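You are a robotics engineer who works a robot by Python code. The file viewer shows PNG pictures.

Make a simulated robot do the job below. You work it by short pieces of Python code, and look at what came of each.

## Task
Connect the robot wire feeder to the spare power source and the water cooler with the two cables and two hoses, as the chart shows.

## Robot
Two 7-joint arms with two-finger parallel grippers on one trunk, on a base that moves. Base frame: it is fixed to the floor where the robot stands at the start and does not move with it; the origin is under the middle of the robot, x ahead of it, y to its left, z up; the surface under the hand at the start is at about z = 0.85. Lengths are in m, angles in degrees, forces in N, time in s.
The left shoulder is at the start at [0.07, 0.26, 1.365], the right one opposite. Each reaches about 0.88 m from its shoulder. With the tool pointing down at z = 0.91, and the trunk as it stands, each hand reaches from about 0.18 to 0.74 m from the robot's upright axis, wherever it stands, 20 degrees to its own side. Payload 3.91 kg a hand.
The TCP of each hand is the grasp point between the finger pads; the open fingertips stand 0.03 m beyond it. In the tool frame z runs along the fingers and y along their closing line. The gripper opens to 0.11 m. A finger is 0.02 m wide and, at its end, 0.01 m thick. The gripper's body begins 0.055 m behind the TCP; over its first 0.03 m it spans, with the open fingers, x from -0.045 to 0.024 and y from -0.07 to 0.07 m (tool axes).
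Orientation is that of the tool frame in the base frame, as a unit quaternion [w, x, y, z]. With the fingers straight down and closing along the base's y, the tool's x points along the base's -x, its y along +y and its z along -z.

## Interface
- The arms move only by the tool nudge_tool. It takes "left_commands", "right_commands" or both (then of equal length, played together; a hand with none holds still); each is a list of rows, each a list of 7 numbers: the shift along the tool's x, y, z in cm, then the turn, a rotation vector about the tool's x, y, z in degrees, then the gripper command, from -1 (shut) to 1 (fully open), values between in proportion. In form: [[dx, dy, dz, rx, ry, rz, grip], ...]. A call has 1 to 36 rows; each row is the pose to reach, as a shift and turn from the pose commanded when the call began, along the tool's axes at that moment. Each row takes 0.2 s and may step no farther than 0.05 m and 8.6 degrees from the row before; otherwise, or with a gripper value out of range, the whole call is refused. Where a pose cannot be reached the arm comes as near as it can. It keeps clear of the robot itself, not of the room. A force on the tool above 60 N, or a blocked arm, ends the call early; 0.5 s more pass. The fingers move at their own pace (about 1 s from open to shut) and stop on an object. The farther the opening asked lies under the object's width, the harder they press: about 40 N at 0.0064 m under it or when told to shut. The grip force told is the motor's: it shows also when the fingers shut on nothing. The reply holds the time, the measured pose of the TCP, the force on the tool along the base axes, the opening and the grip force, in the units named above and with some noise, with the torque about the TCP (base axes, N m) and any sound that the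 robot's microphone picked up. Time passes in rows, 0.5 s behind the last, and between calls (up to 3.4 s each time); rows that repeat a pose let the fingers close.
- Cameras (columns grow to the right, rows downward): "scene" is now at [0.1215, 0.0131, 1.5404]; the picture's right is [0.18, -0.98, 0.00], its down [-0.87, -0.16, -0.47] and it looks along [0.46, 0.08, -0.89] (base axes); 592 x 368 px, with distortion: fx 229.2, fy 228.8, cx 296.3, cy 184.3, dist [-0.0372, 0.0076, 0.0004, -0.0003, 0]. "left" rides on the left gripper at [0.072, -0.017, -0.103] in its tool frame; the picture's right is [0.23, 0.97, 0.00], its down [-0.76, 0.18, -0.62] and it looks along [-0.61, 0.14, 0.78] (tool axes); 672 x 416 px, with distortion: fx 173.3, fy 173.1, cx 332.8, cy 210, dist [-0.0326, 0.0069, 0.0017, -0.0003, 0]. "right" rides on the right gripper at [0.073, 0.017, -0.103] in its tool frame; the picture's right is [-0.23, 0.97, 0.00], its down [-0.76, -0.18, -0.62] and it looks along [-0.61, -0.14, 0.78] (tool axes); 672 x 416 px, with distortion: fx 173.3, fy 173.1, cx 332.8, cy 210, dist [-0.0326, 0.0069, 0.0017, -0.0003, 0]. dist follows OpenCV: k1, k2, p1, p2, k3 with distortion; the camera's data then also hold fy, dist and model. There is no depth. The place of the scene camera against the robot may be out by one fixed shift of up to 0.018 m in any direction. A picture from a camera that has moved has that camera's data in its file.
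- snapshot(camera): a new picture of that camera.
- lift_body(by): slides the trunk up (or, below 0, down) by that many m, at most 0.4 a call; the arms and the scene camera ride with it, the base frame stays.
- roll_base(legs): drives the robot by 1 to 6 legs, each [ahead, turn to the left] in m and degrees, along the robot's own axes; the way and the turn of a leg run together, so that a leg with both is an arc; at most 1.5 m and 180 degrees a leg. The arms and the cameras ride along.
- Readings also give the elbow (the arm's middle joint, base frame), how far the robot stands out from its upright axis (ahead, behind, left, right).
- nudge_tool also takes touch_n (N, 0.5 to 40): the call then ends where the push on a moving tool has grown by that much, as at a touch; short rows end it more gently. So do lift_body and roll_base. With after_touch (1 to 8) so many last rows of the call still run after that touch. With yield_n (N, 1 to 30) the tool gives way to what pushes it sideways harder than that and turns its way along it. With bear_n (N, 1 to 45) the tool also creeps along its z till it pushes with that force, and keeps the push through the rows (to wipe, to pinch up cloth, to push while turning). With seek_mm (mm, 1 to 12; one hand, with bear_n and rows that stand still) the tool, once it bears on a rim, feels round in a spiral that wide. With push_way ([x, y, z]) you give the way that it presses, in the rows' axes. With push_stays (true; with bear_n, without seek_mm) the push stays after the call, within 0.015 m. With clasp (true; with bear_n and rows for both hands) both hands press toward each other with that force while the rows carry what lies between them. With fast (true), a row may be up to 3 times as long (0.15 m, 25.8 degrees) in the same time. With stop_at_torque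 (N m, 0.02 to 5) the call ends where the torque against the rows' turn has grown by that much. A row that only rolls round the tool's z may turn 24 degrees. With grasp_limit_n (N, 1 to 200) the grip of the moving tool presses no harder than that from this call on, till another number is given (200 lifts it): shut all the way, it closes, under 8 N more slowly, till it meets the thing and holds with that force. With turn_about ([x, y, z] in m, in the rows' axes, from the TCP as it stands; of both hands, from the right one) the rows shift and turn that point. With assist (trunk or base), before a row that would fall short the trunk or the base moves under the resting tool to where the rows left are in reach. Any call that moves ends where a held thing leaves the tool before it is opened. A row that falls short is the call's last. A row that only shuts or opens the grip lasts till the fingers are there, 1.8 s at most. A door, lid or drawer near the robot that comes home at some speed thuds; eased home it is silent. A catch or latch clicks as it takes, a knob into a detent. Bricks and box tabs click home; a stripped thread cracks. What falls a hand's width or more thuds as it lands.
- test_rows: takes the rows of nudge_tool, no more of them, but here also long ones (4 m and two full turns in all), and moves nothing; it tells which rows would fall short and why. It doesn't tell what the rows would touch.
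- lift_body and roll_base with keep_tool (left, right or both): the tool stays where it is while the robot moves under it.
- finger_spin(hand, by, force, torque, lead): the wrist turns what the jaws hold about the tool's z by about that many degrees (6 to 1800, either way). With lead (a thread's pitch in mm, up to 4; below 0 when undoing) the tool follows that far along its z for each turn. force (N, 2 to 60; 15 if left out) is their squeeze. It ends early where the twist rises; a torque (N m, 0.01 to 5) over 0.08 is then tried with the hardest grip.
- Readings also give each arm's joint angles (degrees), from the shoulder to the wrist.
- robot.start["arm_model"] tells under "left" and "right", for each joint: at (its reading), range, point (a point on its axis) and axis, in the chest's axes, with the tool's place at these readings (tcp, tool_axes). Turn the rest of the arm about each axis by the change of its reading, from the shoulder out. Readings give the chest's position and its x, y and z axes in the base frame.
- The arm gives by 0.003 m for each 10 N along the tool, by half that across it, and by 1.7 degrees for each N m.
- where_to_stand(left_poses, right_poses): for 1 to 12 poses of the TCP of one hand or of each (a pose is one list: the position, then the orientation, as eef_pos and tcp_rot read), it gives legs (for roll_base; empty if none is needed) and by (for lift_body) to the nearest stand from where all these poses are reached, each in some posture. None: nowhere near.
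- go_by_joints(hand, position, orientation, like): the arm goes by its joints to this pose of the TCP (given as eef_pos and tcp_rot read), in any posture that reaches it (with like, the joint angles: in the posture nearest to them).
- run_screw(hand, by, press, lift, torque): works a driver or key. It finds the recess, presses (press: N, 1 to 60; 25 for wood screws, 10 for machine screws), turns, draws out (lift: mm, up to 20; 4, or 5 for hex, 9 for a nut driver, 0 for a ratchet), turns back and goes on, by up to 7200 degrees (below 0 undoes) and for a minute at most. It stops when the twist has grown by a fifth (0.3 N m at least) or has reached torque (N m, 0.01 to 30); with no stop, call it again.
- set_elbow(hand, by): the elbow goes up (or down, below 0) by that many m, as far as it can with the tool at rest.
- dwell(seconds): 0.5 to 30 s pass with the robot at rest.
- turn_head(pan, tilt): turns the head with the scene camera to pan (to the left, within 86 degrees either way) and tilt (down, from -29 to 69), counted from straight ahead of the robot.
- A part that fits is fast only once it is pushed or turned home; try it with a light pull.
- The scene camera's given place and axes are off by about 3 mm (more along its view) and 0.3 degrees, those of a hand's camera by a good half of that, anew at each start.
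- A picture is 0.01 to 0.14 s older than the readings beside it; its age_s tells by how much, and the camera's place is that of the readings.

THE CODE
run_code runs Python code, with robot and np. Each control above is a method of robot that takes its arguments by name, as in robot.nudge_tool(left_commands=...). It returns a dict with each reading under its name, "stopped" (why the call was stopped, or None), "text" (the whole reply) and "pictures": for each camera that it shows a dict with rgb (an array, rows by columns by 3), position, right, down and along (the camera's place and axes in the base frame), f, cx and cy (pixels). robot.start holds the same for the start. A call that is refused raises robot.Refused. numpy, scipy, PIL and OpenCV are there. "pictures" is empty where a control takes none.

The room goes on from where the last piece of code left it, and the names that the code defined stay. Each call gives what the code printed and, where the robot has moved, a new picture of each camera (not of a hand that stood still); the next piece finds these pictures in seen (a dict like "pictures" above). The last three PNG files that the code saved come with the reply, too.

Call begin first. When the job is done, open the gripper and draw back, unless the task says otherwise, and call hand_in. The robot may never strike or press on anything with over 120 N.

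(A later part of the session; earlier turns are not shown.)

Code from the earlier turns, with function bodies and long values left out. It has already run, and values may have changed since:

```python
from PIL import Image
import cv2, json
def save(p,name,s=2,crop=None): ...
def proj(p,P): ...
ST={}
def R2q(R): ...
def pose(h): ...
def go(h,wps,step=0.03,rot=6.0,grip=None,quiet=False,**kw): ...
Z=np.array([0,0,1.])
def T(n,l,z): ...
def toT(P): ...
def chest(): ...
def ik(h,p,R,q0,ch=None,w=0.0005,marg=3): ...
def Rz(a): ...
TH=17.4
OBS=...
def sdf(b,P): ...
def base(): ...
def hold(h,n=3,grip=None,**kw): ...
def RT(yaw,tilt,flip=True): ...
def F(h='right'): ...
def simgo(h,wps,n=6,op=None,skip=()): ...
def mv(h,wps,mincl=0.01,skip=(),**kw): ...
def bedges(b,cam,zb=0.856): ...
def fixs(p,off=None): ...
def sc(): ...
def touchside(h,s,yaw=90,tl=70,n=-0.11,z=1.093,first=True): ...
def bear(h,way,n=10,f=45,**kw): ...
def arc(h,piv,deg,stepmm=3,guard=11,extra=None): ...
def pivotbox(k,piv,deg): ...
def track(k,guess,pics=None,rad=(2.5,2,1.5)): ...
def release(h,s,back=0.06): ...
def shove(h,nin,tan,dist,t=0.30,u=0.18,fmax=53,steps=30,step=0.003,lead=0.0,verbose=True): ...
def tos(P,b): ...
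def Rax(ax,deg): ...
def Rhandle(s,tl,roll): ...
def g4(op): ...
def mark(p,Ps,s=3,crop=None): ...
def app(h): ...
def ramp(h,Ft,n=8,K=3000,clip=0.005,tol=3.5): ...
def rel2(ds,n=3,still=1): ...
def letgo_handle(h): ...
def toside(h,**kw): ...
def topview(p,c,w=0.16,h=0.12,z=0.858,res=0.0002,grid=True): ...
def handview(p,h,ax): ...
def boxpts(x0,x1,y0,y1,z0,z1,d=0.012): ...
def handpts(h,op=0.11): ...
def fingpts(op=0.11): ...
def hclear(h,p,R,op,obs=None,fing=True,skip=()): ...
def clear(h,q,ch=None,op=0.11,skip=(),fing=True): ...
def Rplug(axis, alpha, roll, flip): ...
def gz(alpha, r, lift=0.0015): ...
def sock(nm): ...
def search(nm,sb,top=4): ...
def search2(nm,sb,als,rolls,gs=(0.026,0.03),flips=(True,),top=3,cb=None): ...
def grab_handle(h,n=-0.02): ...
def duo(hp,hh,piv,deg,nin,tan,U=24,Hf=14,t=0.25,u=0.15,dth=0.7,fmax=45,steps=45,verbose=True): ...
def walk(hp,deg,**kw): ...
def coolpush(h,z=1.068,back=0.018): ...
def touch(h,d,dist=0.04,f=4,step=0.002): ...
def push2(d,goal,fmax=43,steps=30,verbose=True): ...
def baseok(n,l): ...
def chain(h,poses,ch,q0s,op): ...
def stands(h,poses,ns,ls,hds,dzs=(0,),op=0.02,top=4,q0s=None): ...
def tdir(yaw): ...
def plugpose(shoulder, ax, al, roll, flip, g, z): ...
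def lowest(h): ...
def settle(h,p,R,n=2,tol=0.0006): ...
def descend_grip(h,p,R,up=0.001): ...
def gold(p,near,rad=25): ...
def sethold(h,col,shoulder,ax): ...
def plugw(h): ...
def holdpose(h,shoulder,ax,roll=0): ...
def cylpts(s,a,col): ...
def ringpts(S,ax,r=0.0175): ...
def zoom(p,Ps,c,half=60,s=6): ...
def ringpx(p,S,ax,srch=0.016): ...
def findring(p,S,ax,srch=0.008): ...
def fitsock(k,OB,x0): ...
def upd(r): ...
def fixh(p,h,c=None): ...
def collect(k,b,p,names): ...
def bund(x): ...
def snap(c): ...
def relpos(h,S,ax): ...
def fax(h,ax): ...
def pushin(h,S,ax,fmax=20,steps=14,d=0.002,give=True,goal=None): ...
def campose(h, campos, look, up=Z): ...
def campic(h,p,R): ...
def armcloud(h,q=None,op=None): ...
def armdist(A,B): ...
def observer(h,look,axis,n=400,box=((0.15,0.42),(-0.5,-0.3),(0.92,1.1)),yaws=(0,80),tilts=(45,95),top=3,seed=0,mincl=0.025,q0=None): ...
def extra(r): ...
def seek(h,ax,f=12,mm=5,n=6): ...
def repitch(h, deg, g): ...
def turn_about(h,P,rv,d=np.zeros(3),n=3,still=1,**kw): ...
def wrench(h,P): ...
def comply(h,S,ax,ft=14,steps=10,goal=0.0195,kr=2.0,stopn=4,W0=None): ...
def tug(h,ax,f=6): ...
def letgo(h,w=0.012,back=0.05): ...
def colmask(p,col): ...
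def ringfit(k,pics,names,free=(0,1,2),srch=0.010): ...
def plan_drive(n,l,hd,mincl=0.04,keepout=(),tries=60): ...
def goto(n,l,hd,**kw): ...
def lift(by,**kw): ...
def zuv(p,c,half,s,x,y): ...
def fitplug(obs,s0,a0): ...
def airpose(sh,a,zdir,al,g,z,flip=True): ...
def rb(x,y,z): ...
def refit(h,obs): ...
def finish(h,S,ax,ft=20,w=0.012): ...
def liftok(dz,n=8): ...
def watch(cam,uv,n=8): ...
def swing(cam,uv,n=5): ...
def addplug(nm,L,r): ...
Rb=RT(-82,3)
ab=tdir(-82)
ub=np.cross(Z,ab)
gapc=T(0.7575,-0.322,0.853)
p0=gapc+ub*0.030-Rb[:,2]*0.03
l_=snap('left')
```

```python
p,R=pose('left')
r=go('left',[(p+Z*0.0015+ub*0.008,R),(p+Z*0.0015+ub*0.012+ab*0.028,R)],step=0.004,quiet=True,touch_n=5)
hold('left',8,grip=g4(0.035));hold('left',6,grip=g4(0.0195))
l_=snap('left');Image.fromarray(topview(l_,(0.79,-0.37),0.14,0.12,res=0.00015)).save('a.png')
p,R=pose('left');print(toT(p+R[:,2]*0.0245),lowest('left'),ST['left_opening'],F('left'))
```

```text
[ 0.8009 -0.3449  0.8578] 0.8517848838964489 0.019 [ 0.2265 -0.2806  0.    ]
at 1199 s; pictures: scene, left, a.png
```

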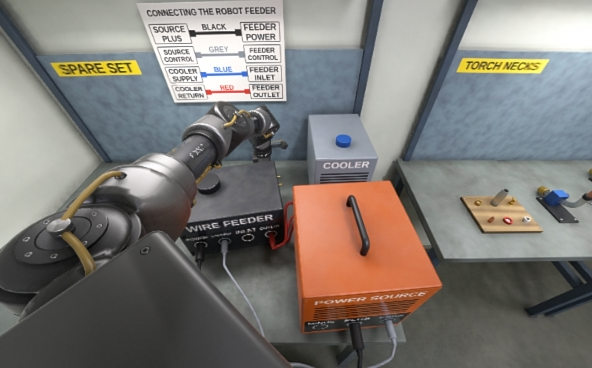

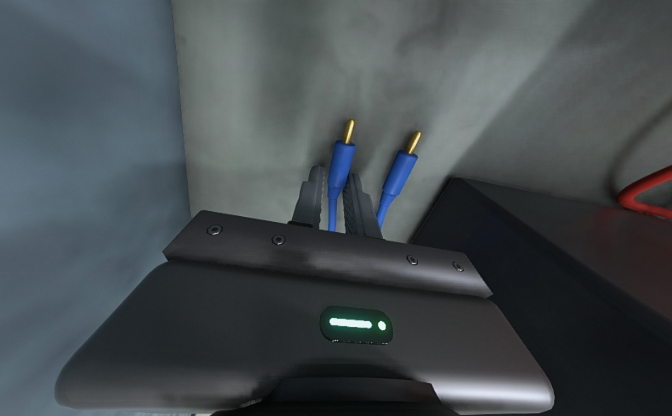

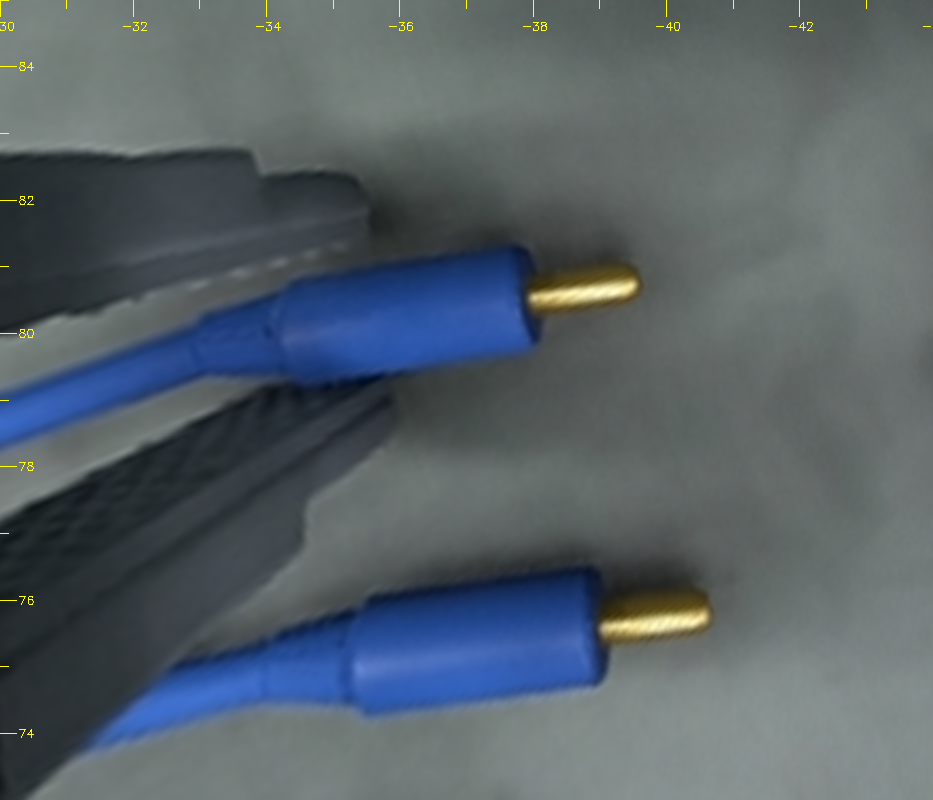

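```python
p,R=pose('left');tg=p+ab*0.0072-Z*0.0006
go('left',[(tg,Rb)],step=0.003,quiet=True);print(settle('left',tg,Rb),lowest('left'))
hold('left',7,grip=-1);print(ST['left_opening'],ST['left_gripper_force'],F('left'))
l_=snap('left');Image.fromarray(topview(l_,(0.79,-0.37),0.14,0.12,res=0.00015)).save('a.png')
sethold('left','blue',T(0.8058,-0.379,0.858),ab)
sh2,a2=plugw('left');Image.fromarray(zoom(l_,cylpts(sh2,a2,'blue'),sh2,50,7)).save('b.png')
```

```text
[-0.0002  0.0005  0.0013] 0.85247583873899
0.0139 40.2 [0.883  0.1425 0.4   ]
held [0.0277 0.     0.0263] [0.9986 0.     0.0532] alpha 3.0
at 1203 s; pictures: scene, left, a.png, b.png
```

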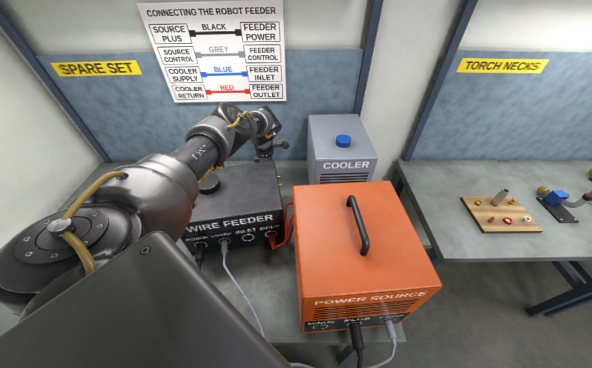

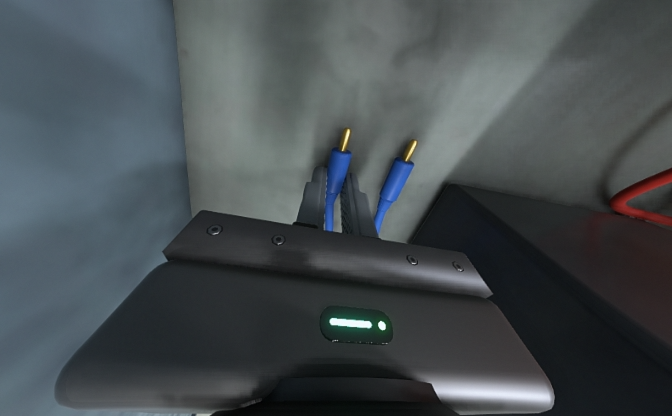

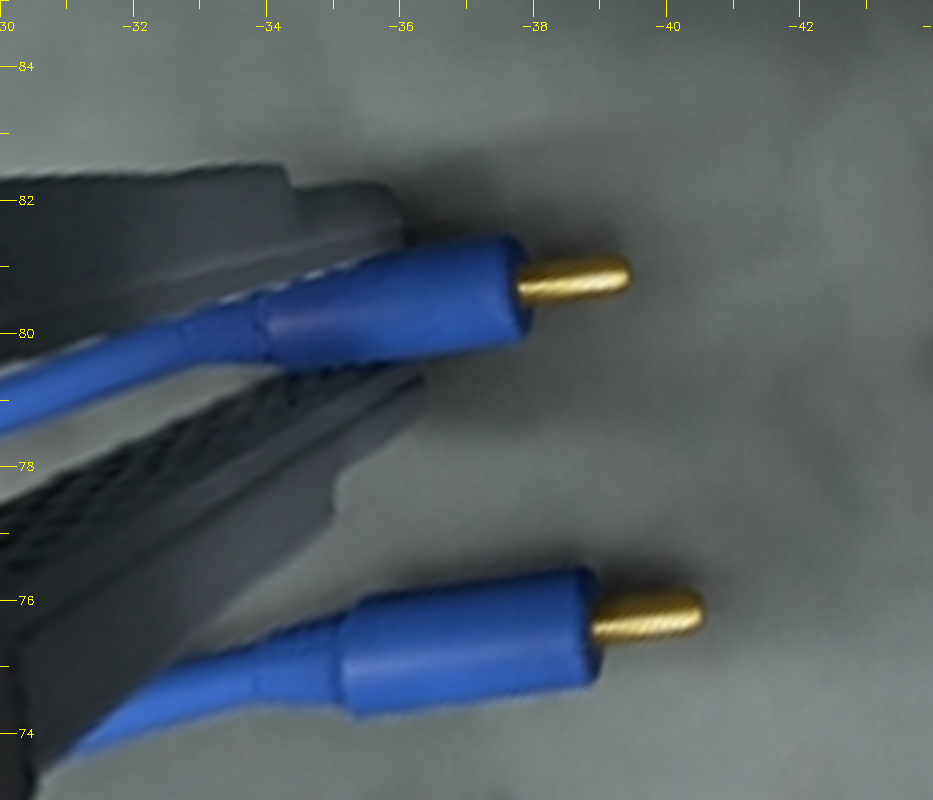

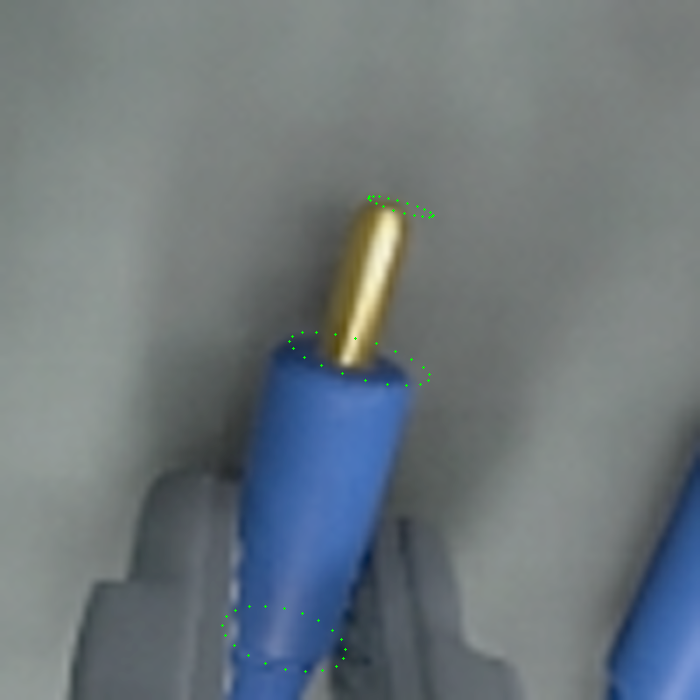

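```python
p,R=pose('left')
r=mv('left',[(p+Z*0.02,R)],step=0.006,mincl=-1)
r=mv('left',[(T(0.79,-0.35,1.09),RT(-75,10))],step=0.02,mincl=0.01)
S,ax=sock('SUPPLY');u=np.cross(Z,ax)
pp,Rl=holdpose('left',S-ax*0.019,ax,36)
r=mv('left',[(T(0.66,-0.40,1.12),Rplug(tdir(-30),3,30,True))],step=0.02,mincl=0.02)
print(ST['left_opening'])
r=mv('right',[(T(0.2,-1.0,1.27),None)],step=0.03,mincl=0.02)
s=sc();save(s,'a.png',3,crop=(130,90,430,290))
```

```text
sim ((0.006, 'fing-table'), 16, np.float64(0.0), array([  82.,   39., -130.,   33.,  -53.,   34., -124.]))
left [ 0.801  -0.3493  0.9013] F [-0.1126  0.9784 -0.5   ] J [82.4, 39.2, -129.8, 33.8, -53.2, 33.4, -124.0]
sim ((0.042, 'hand-feeder'), 11, np.float64(0.0), array([ 108.,   53., -120.,   58.,  -73.,   22., -119.]))
left [ 0.7904 -0.35    1.0912] F [ 0.5369  0.0413 -0.5   ] J [108.3, 52.8, -122.1, 57.6, -72.2, 23.6, -118.4]
sim ((0.05, 'fing-feeder'), 7, np.float64(0.0), array([ 104.,   68., -102.,   89.,  -72.,   29.,  -53.]))
left [ 0.6595 -0.3994  1.1188] F [ 0.376   0.1966 -0.4   ] J [107.7, 68.4, -107.0, 89.5, -69.6, 30.0, -52.6]
0.0139
sim ((0.239, 'arm-fence'), 20, np.float64(0.0), array([ 98.,  68., -74., 123., -57.,  -5., -67.]))
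right [ 0.1996 -1.0014  1.2711] F [ 0.4828 -0.4657  0.2   ] J [98.1, 68.0, -73.1, 123.2, -57.5, -4.7, -66.9]
at 1210 s; pictures: scene, right, left, a.png
```

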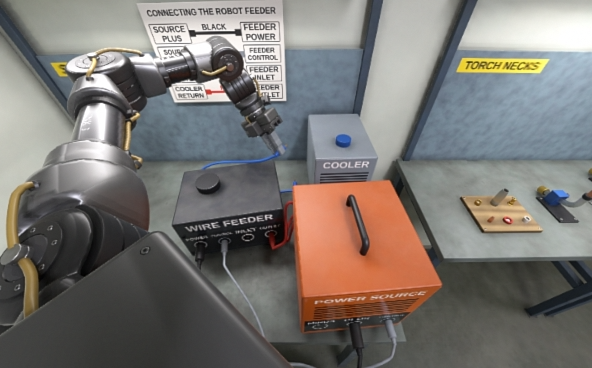

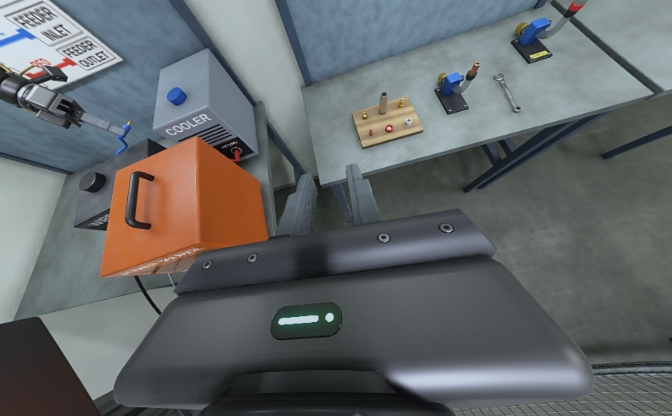

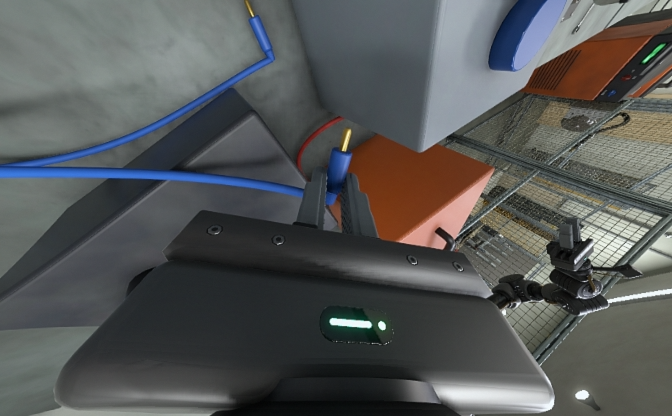

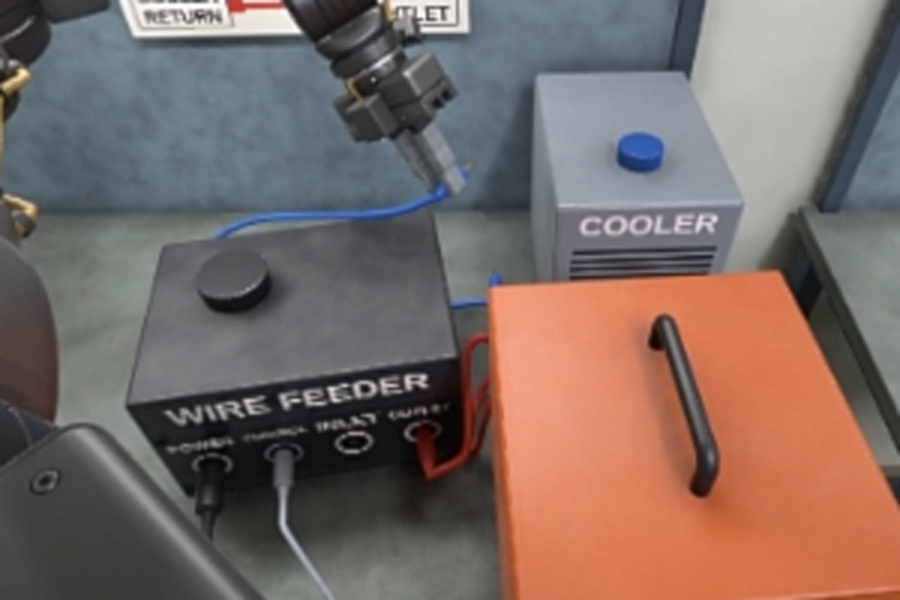

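```python
r=upd(robot.roll_base(legs=[[0,27]],keep_tool='left'));b,a_=base();print(r['stopped'],toT(b),a_-TH,ST['left_joint angles'],toT(pose('left')[0]),toT(pose('right')[0]),chest()[0])
upd(robot.turn_head(pan=12,tilt=45))
Robs=Rz(-25)@Rplug(ax,12,-65,True)
w=[(T(0.54,-0.79,1.2),Robs),(T(0.545,-0.775,0.96),Robs)]
print(simgo('right',w))
r=mv('right',w,step=0.03,mincl=0.015,grip=-1)
r_=snap('right');save(r_,'a.png',5,crop=(230,70,430,230))
```

```text
None [-0.0271 -0.4203  0.    ] -12.799999999999999 [102.3, 17.0, -115.4, 51.0, -63.2, 49.6, -62.4] [ 0.6612 -0.3981  1.1178] [ 0.442  -0.8321  1.2705] [ 0.0986 -0.4069  1.309 ]
((0.056, 'fing-source'), 26, np.float64(0.0), array([ 57.,  45., -75.,  75., -25.,  26., -44.]))
sim ((0.056, 'fing-source'), 26, np.float64(0.0), array([ 57.,  45., -75.,  75., -25.,  26., -44.]))
right [ 0.5454 -0.7758  0.9594] F [ 0.7278 -0.0185  0.    ] J [56.3, 44.5, -74.6, 74.8, -26.2, 25.8, -45.1]
at 1221 s; pictures: scene, right, a.png
```

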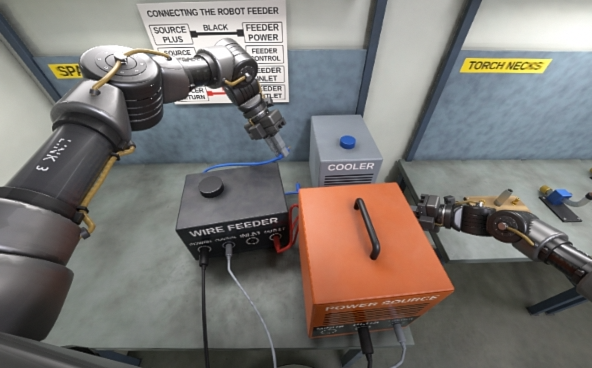

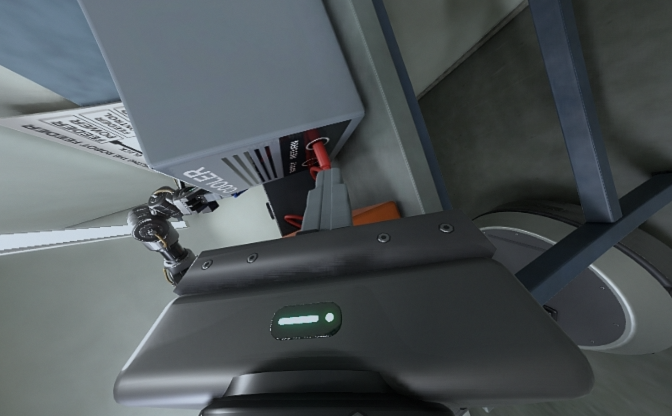

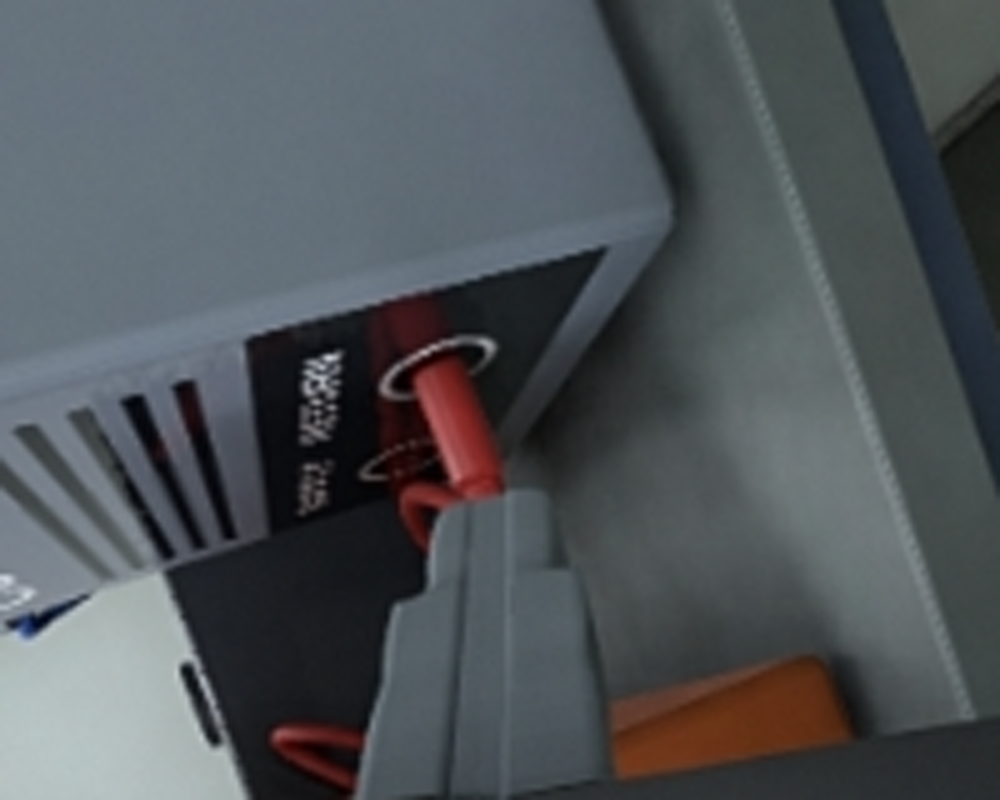

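```python
rA=r_
r=mv('right',[(T(0.555,-0.79,0.97),RT(80,72))],step=0.03,mincl=0.012)
rB=snap('right')
pp,Rl=holdpose('left',S-ax*0.019,ax,36)
for roll in(33,36,39,42):
    p_,R_=holdpose('left',S-ax*0.019,ax,roll);print(roll,hclear('left',p_,R_,0.014,fing=False)[:2],hclear('left',p_+ax*0.018,R_,0.014,fing=False)[:2])
for d in(0.02,0.04,0.07,0.1,0.15,0.2):
    print(d,hclear('left',pp-Rl[:,2]*d,Rl,0.014)[:2],hclear('left',pp+Z*d,Rl,0.014)[:2])
save(rB,'a.png',5,crop=(230,50,430,210))
print(simgo('left',[(pp-Rl[:,2]*0.22+Z*0.02,Rl),(pp-Rl[:,2]*0.08,Rl)]))
```

```text
sim ((0.058, 'fing-source'), 10, np.float64(0.0), array([  70.,   29., -110.,   37.,    3.,   77., -117.]))
right [ 0.5535 -0.7877  0.9712] F [ 0.1851  0.2564 -0.9   ] J [70.4, 29.7, -109.6, 38.9, 0.0, 76.1, -119.2]
33 [(0.012, 'wrist-source'), (0.017, 'hand-cooler')] [(0.009, 'hand-cooler'), (0.012, 'wrist-cooler')]
36 [(0.013, 'wrist-source'), (0.021, 'hand-source')] [(0.009, 'hand-cooler'), (0.016, 'wrist-cooler')]
39 [(0.013, 'wrist-feeder'), (0.014, 'wrist-source')] [(0.009, 'hand-cooler'), (0.015, 'wrist-feeder')]
42 [(0.003, 'wrist-feeder'), (0.016, 'wrist-source')] [(0.004, 'wrist-feeder'), (0.009, 'hand-cooler')]
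0.02 [(0.013, 'wrist-source'), (0.021, 'hand-source')] [(0.013, 'wrist-source'), (0.021, 'hand-source')]
0.04 [(0.017, 'hand-feeder'), (0.017, 'wrist-source')] [(0.015, 'wrist-source'), (0.021, 'hand-source')]
0.07 [(0.012, 'hand-feeder'), (0.019, 'hand-source')] [(0.021, 'hand-source'), (0.022, 'hand-cooler')]
0.1 [(0.013, 'hand-feeder'), (0.018, 'hand-source')] [(0.022, 'hand-source'), (0.027, 'hand-cooler')]
0.15 [(0.018, 'hand-source'), (0.037, 'hand-feeder')] [(0.026, 'hand-source'), (0.037, 'fing-cooler')]
0.2 [(0.051, 'fing-feeder'), (0.052, 'hand-source')] [(0.037, 'fing-cooler'), (0.059, 'hand-source')]
((0.012, 'hand-feeder'), 22, np.float64(0.0), array([ 82.,  23., -96.,  87., -44.,  -1., -14.]))
at 1225 s; pictures: scene, right, a.png
```

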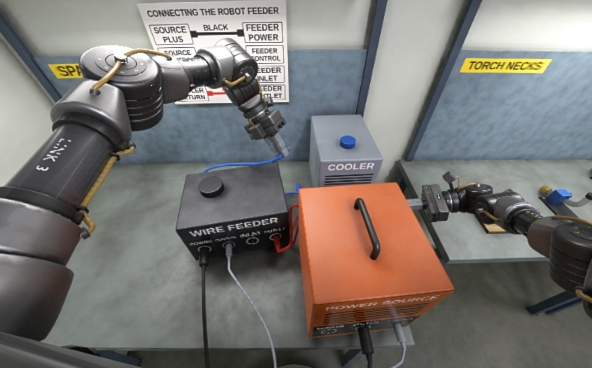

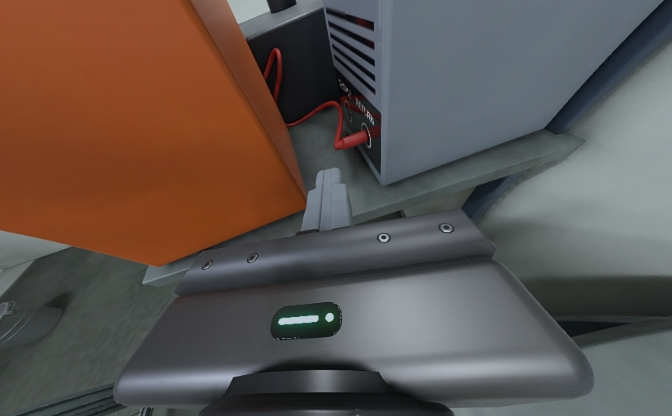

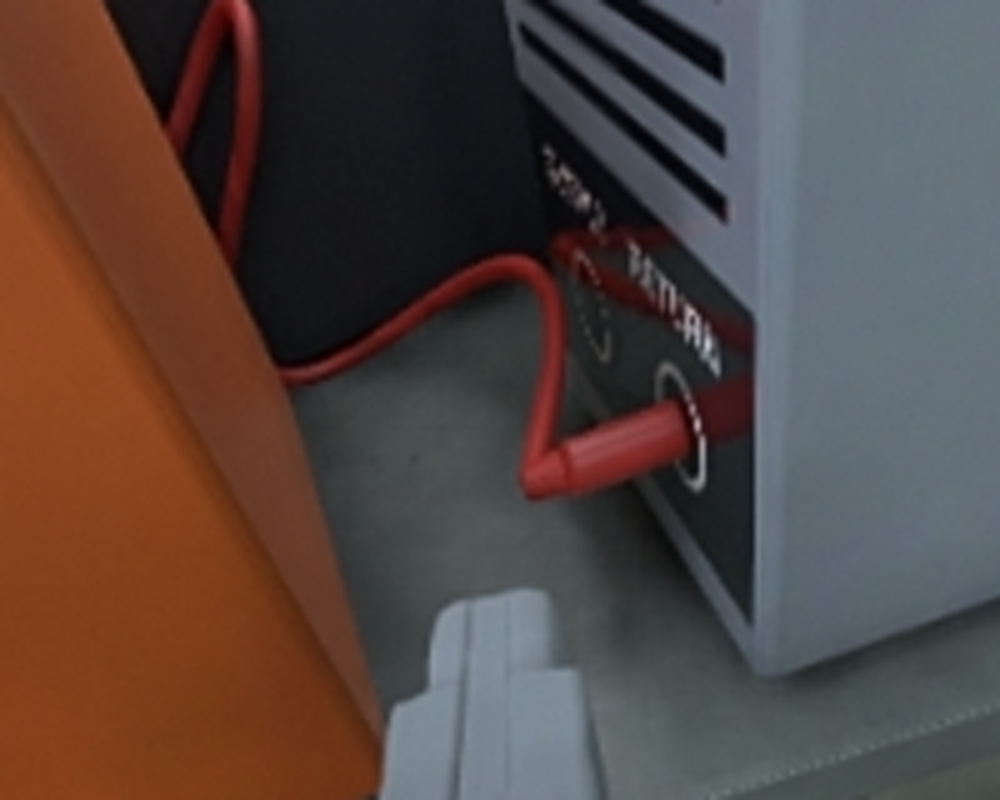

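```python
addplug('RETURN',0.048,0.008)
res=[];LC=handpts('left',0.014)@Rl.T+pp
for flip in(True,False):
  for al in(5,10,15,20,25):
    for roll in(-62,-56,-50,-44,-38):
      for tn,tl in[(0.590,-0.622),(0.592,-0.615),(0.586,-0.618),(0.595,-0.61)]:
        R=Rplug(ax,al,roll,flip);p=T(tn,tl,0.913)-R[:,2]*0.03
        c=hclear('right',p,R,0.0,skip=('pRETURN',));fp=fingpts(0.0)@R.T+p
        fz=np.vstack([p+R@np.array([x,y,z]) for x in(-.01,0,.01) for y in(-.01,.01) for z in np.linspace(-0.03,0.03,13)])
        cr=sdf(OBS['pRETURN'],fz).min()
        res.append((min(c[0][0],cr+0.008),c[0],round(cr,4),flip,al,roll,tn,tl,round(fz[:,2].min(),3)))
res.sort(key=lambda x:-x[0])
for x in res[:12]: print(x[1:])
```

```text
((0.012, 'hand-cooler'), np.float64(0.0025), True, 10, -50, 0.592, -0.615, np.float64(0.904))
((0.01, 'hand-cooler'), np.float64(0.0015), True, 5, -56, 0.595, -0.61, np.float64(0.904))
((0.015, 'hand-cooler'), np.float64(0.0013), True, 10, -56, 0.595, -0.61, np.float64(0.904))
((0.01, 'hand-cooler'), np.float64(0.0004), True, 10, -44, 0.59, -0.622, np.float64(0.905))
((0.01, 'hand-cooler'), np.float64(0.0001), True, 5, -50, 0.586, -0.618, np.float64(0.905))
((0.014, 'hand-cooler'), np.float64(-0.0005), True, 5, -50, 0.59, -0.622, np.float64(0.905))
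((0.011, 'hand-source'), np.float64(-0.0007), True, 10, -50, 0.59, -0.622, np.float64(0.904))
((0.015, 'hand-cooler'), np.float64(-0.0008), True, 5, -56, 0.592, -0.615, np.float64(0.904))
((0.007, 'hand-cooler'), np.float64(0.0022), True, 5, -50, 0.592, -0.615, np.float64(0.905))
((0.007, 'hand-source'), np.float64(0.0004), True, 10, -50, 0.586, -0.618, np.float64(0.904))
((0.007, 'hand-cooler'), np.float64(0.0051), True, 10, -50, 0.595, -0.61, np.float64(0.904))
((0.013, 'hand-source'), np.float64(-0.001), True, 10, -56, 0.592, -0.615, np.float64(0.904))
at 1225 s; pictures: none, as the robot has not moved
```

```python
pp,Rl=holdpose('left',S-ax*0.021,ax,36)
r=mv('left',[(pp+Z*0.20+u*0.05,Rl)],step=0.02,mincl=0.015)
r=mv('left',[(pp+Z*0.14+u*0.012,Rl),(pp+Z*0.05,Rl)],step=0.008,mincl=0.010,touch_n=5)
rB=snap('right');l_=snap('left');sh2,a2=plugw('left');PP=np.vstack([cylpts(sh2,a2,'blue'),ringpts(S,ax)])
Image.fromarray(np.hstack([zoom(rB,PP,(S+sh2)/2,40,9),zoom(l_,PP,sh2,40,9)])).save('a.png');print(ST['left_opening'])
```

```text
sim ((0.028, 'fing-cooler'), 22, np.float64(0.0), array([ 95.,  25., -90.,  91., -56.,   6.,  -5.]))
left [ 0.574  -0.5083  1.1381] F [-0.0185 -0.7278 -0.8   ] J [93.1, 25.0, -86.4, 91.3, -58.5, 4.7, -5.8]
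sim ((0.017, 'arm-source'), 26, np.float64(0.0), array([ 79.,  16., -93.,  78., -46.,  -2., -16.]))
left [ 0.5744 -0.5593  0.9859] F [-0.3646 -0.8289  1.3   ] J [79.1, 16.2, -93.5, 78.0, -45.6, -2.1, -16.7]
0.0139
at 1234 s; pictures: scene, left, a.png
```

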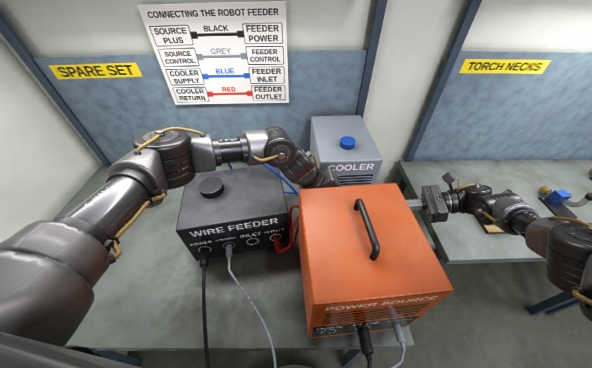

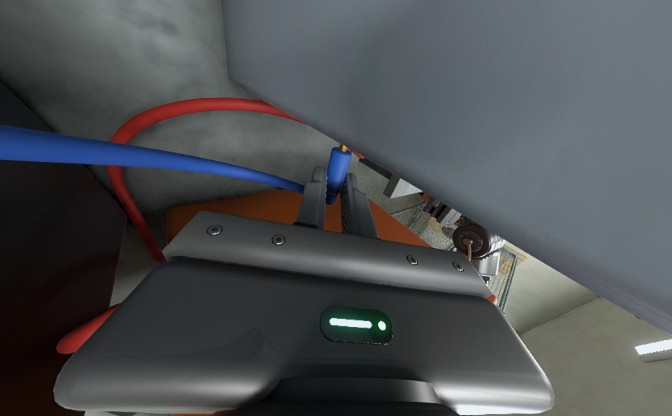

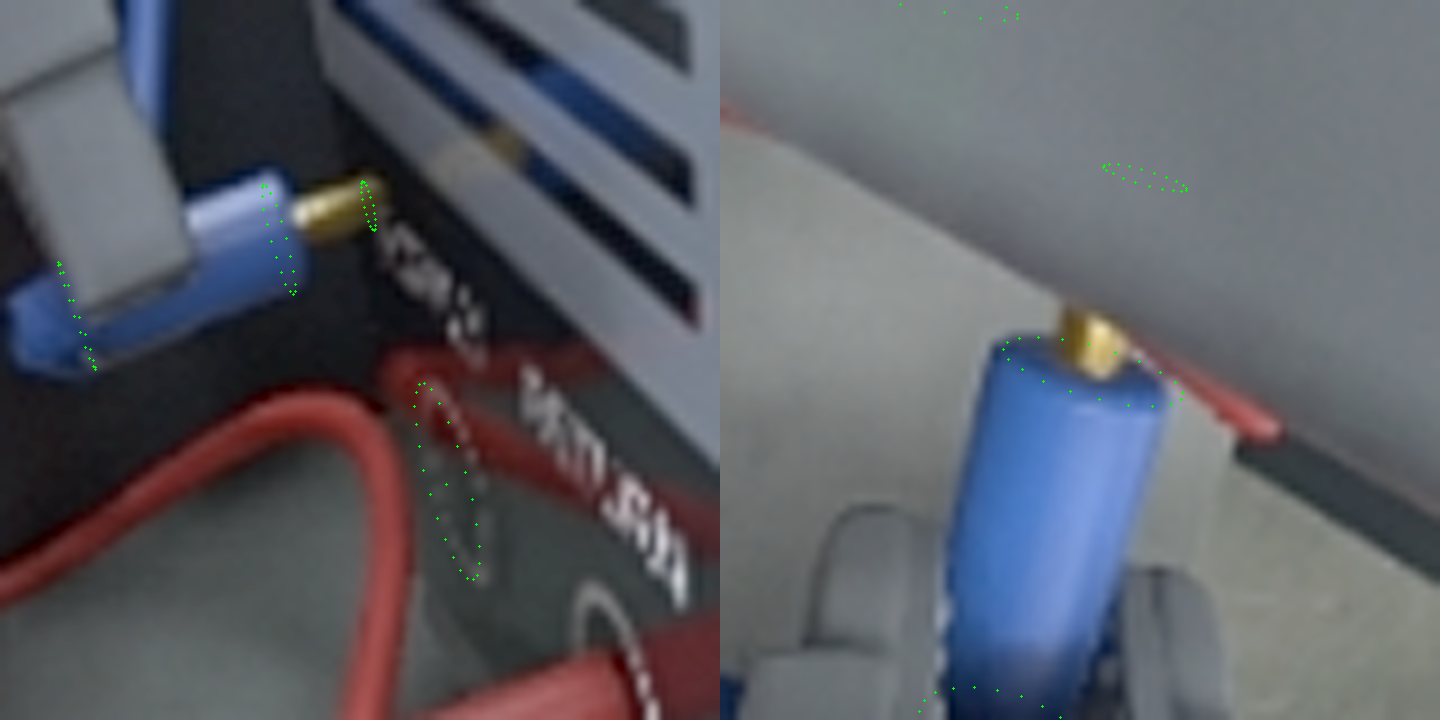

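```python
Rh=Rplug(ax,9,-51,True);ph=T(0.5935,-0.613,0.913)-Rh[:,2]*0.03
w=[(ph-u*0.13+Z*0.045-ax*0.012,Rh)]
r=mv('right',w,step=0.015,mincl=0.012)
q,e=ik('right',ph+Z*0.03,Rh,np.array(ST['right_joint angles']));print(armdist(armcloud('right',q),armcloud('left')))
r=mv('right',[(ph+Z*0.03,Rh)],step=0.008,mincl=0.008,touch_n=5,skip=('pRETURN',))
r0=snap('right')
r=mv('right',[(ph,Rh)],step=0.004,mincl=0.008,touch_n=5,skip=('pRETURN',))
r1=snap('right');l_=snap('left')
C=T(0.595,-0.6,0.92)
Image.fromarray(np.hstack([zoom(r0,None,C,45,7),zoom(r1,None,C,45,7)])).save('a.png')
```

```text
sim ((0.045, 'fing-cooler'), 17, np.float64(0.0), array([  80.,   23., -109.,   40.,  -42.,   59.,  -63.]))
right [ 0.5815 -0.7662  0.9765] F [-0.4657 -0.4828  0.4   ] J [80.1, 23.1, -109.6, 39.5, -40.5, 59.0, -62.5]
0.01905263152699028
sim ((0.011, 'hand-cooler'), 28, np.float64(0.0), array([ 76.,  18., -99.,  52., -40.,  40., -55.]))
right [ 0.5884 -0.6344  0.9611] F [-0.0299 -0.0954  0.    ] J [75.9, 18.3, -98.4, 51.8, -39.8, 39.7, -55.1]
sim ((0.009, 'hand-cooler'), 38, np.float64(0.0), array([  74.,   16., -101.,   46.,  -38.,   42.,  -57.]))
right [ 0.5894 -0.6388  0.9308] F [ 0.3447 -1.5752  1.9   ] J [73.7, 15.9, -100.7, 46.0, -37.8, 42.6, -57.1]
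at 1246 s; pictures: scene, right, a.png
```

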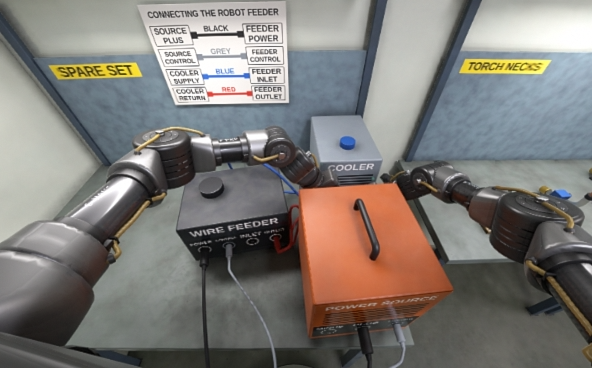

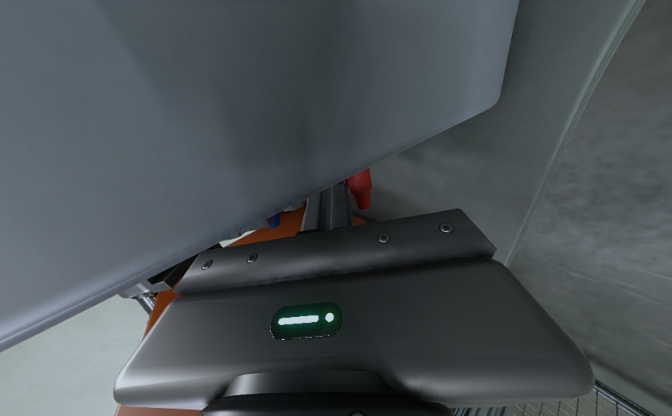

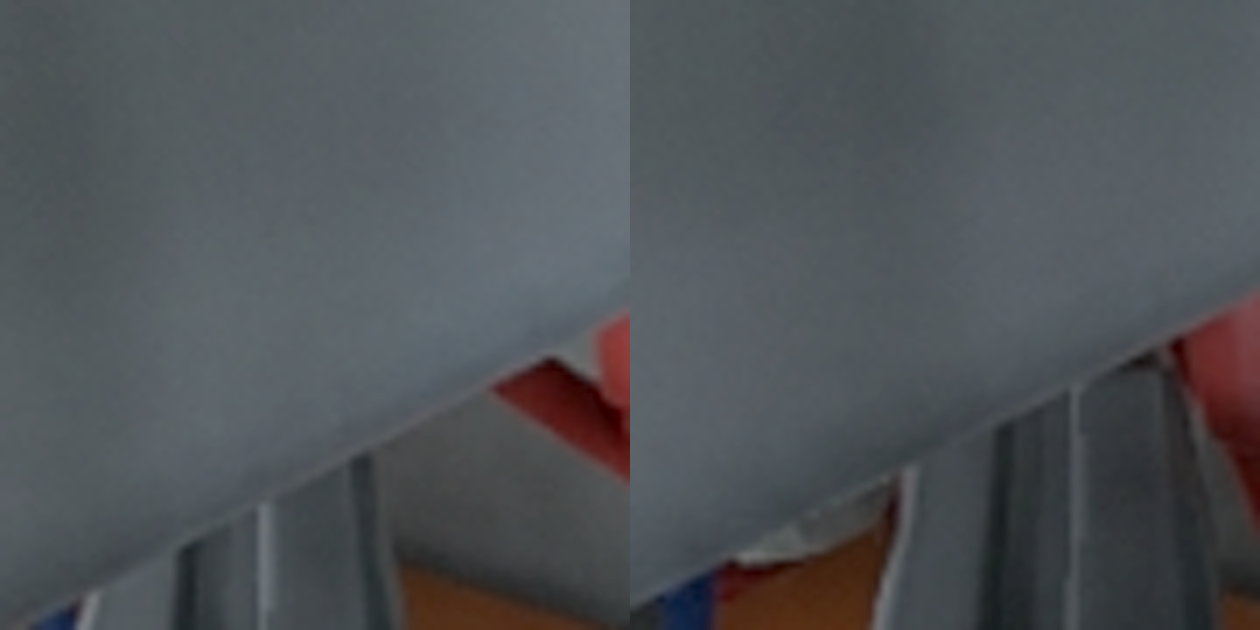

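```python
l_=snap('left')
pts=np.vstack([S-ax*d for d in(0,0.01,0.02,0.03,0.04)]+[fingpts(0.0)@pose('right')[1].T+pose('right')[0]])
Image.fromarray(mark(l_,pts,3,crop=(60,40,460,280))).save('a.png');print(F('right'),F('left'))
```

```text
[ 0.3447 -1.5752  1.9   ] [-0.4415 -0.0712  0.7   ]
at 1246 s; pictures: a.png
```

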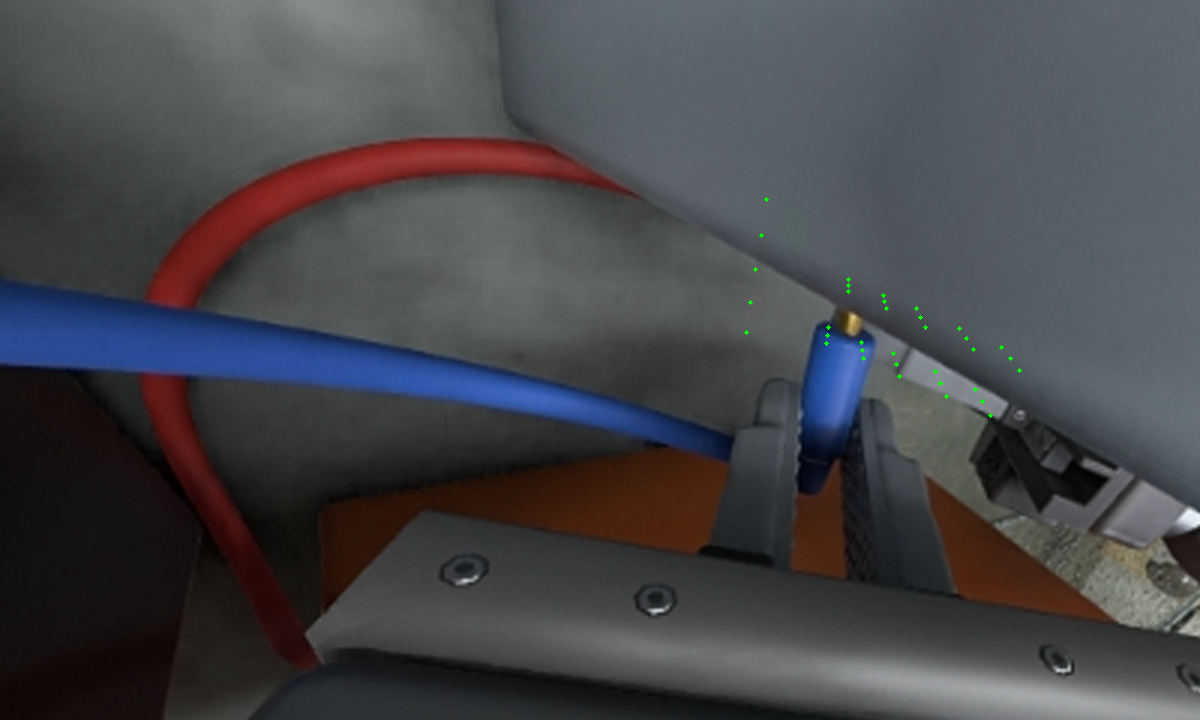

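```python
r=mv('left',[(pp+Z*0.14+u*0.012,Rl),(pp+Z*0.21+u*0.05,Rl)],step=0.015,mincl=0.010)
Rv=Rplug(tdir(-15),30,30,True)
r=mv('left',[(T(0.585,-0.49,1.14),Rv)],step=0.015,mincl=0.012)
l_=snap('left')
pts=np.vstack([S-ax*d for d in(0,0.01,0.02,0.03,0.04)]+[ringpts(S,ax)])
Image.fromarray(zoom(l_,pts,S,70,7)).save('a.png')
```

```text
sim ((0.019, 'hand-source'), 25, np.float64(0.0), array([ 94.,  25., -86.,  91., -59.,   5.,  -5.]))
left [ 0.5734 -0.5116  1.1473] F [ 0.376   0.1966 -1.4   ] J [93.1, 24.4, -84.9, 90.7, -60.2, 4.7, -5.3]
sim ((0.033, 'fing-cooler'), 24, np.float64(0.0), array([ 93.,  28., -89., 104., -56., -18., -13.]))
left [ 0.5851 -0.4889  1.1395] F [ 0.2806  0.2265 -2.    ] J [95.7, 28.2, -90.8, 103.9, -55.2, -16.6, -11.8]
at 1250 s; pictures: scene, left, a.png
```

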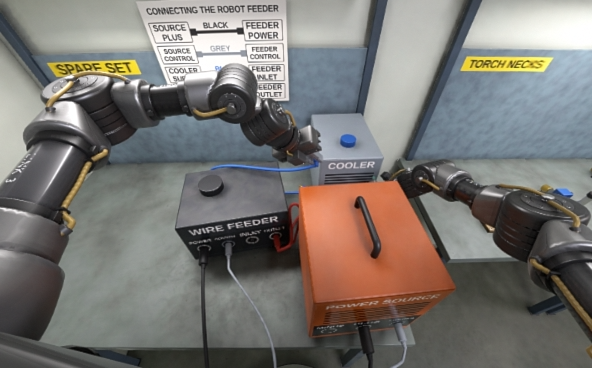

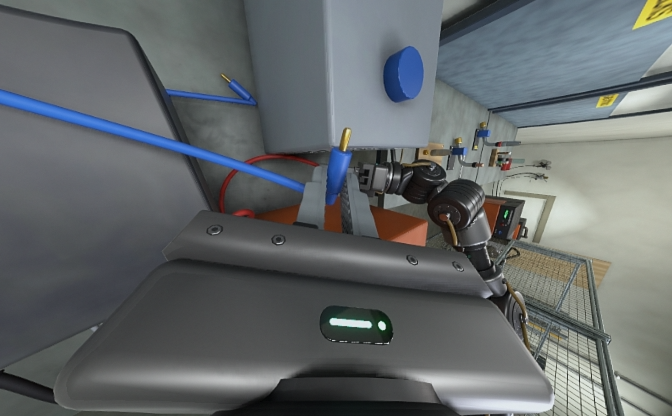

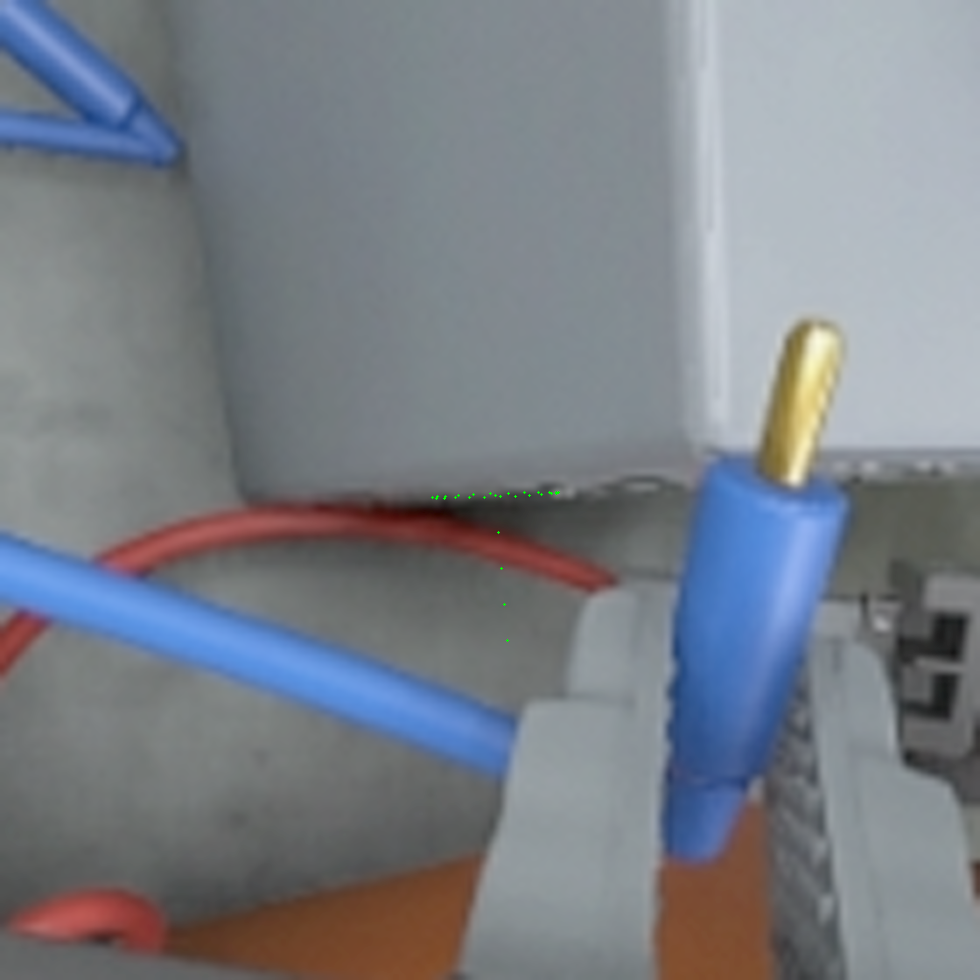

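```python
lA=l_
r=mv('left',[(T(0.55,-0.45,1.15),Rplug(tdir(-30),45,18,True))],step=0.015,mincl=0.012)
lB=snap('left')
def redm(p):
    im=p['rgb'].astype(float);return cv2.GaussianBlur(np.clip((im[...,0]-(im[...,1]+im[...,2])/2)/(im.sum(2)/3+20),0,None)*(im[...,1]<im[...,2]*1.35+8),(0,0),0.7)
from scipy.ndimage import map_coordinates as mc
mA,mB=redm(lA),redm(lB)
nn,zz=np.meshgrid(np.arange(0.56,0.63,0.001),np.arange(0.85,0.95,0.001))
for l in(-0.48,-0.50,-0.52,-0.54,-0.555,-0.572,-0.59):
    P=np.array([T(n,l,z) for n,z in zip(nn.ravel(),zz.ravel())])
    a_=proj(lA,P);b_=proj(lB,P);v=mc(mA,[a_[:,1],a_[:,0]],order=1)*mc(mB,[b_[:,1],b_[:,0]],order=1);i=v.argmax();print(l,toT(P[i]),v[i].round(2))
Image.fromarray(zoom(lB,pts,S,60,8)).save('a.png')
```

```text
sim ((0.042, 'fing-cooler'), 24, np.float64(0.0), array([ 98.,  34., -93., 120., -56., -31., -20.]))
left [ 0.5492 -0.4515  1.1513] F [ 0.6324  0.0114 -0.9   ] J [98.0, 33.5, -93.0, 120.6, -56.8, -30.8, -19.5]
-0.48 [ 0.611 -0.48   0.904] 0.55
-0.5 [ 0.616 -0.5    0.879] 0.61
-0.52 [ 0.618 -0.52   0.926] 0.74
-0.54 [ 0.619 -0.54   0.906] 0.78
-0.555 [ 0.62  -0.555  0.881] 0.75
-0.572 [ 0.622 -0.572  0.85 ] 0.45
-0.59 [ 0.615 -0.59   0.891] 0.02
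at 1251 s; pictures: scene, left, a.png
```

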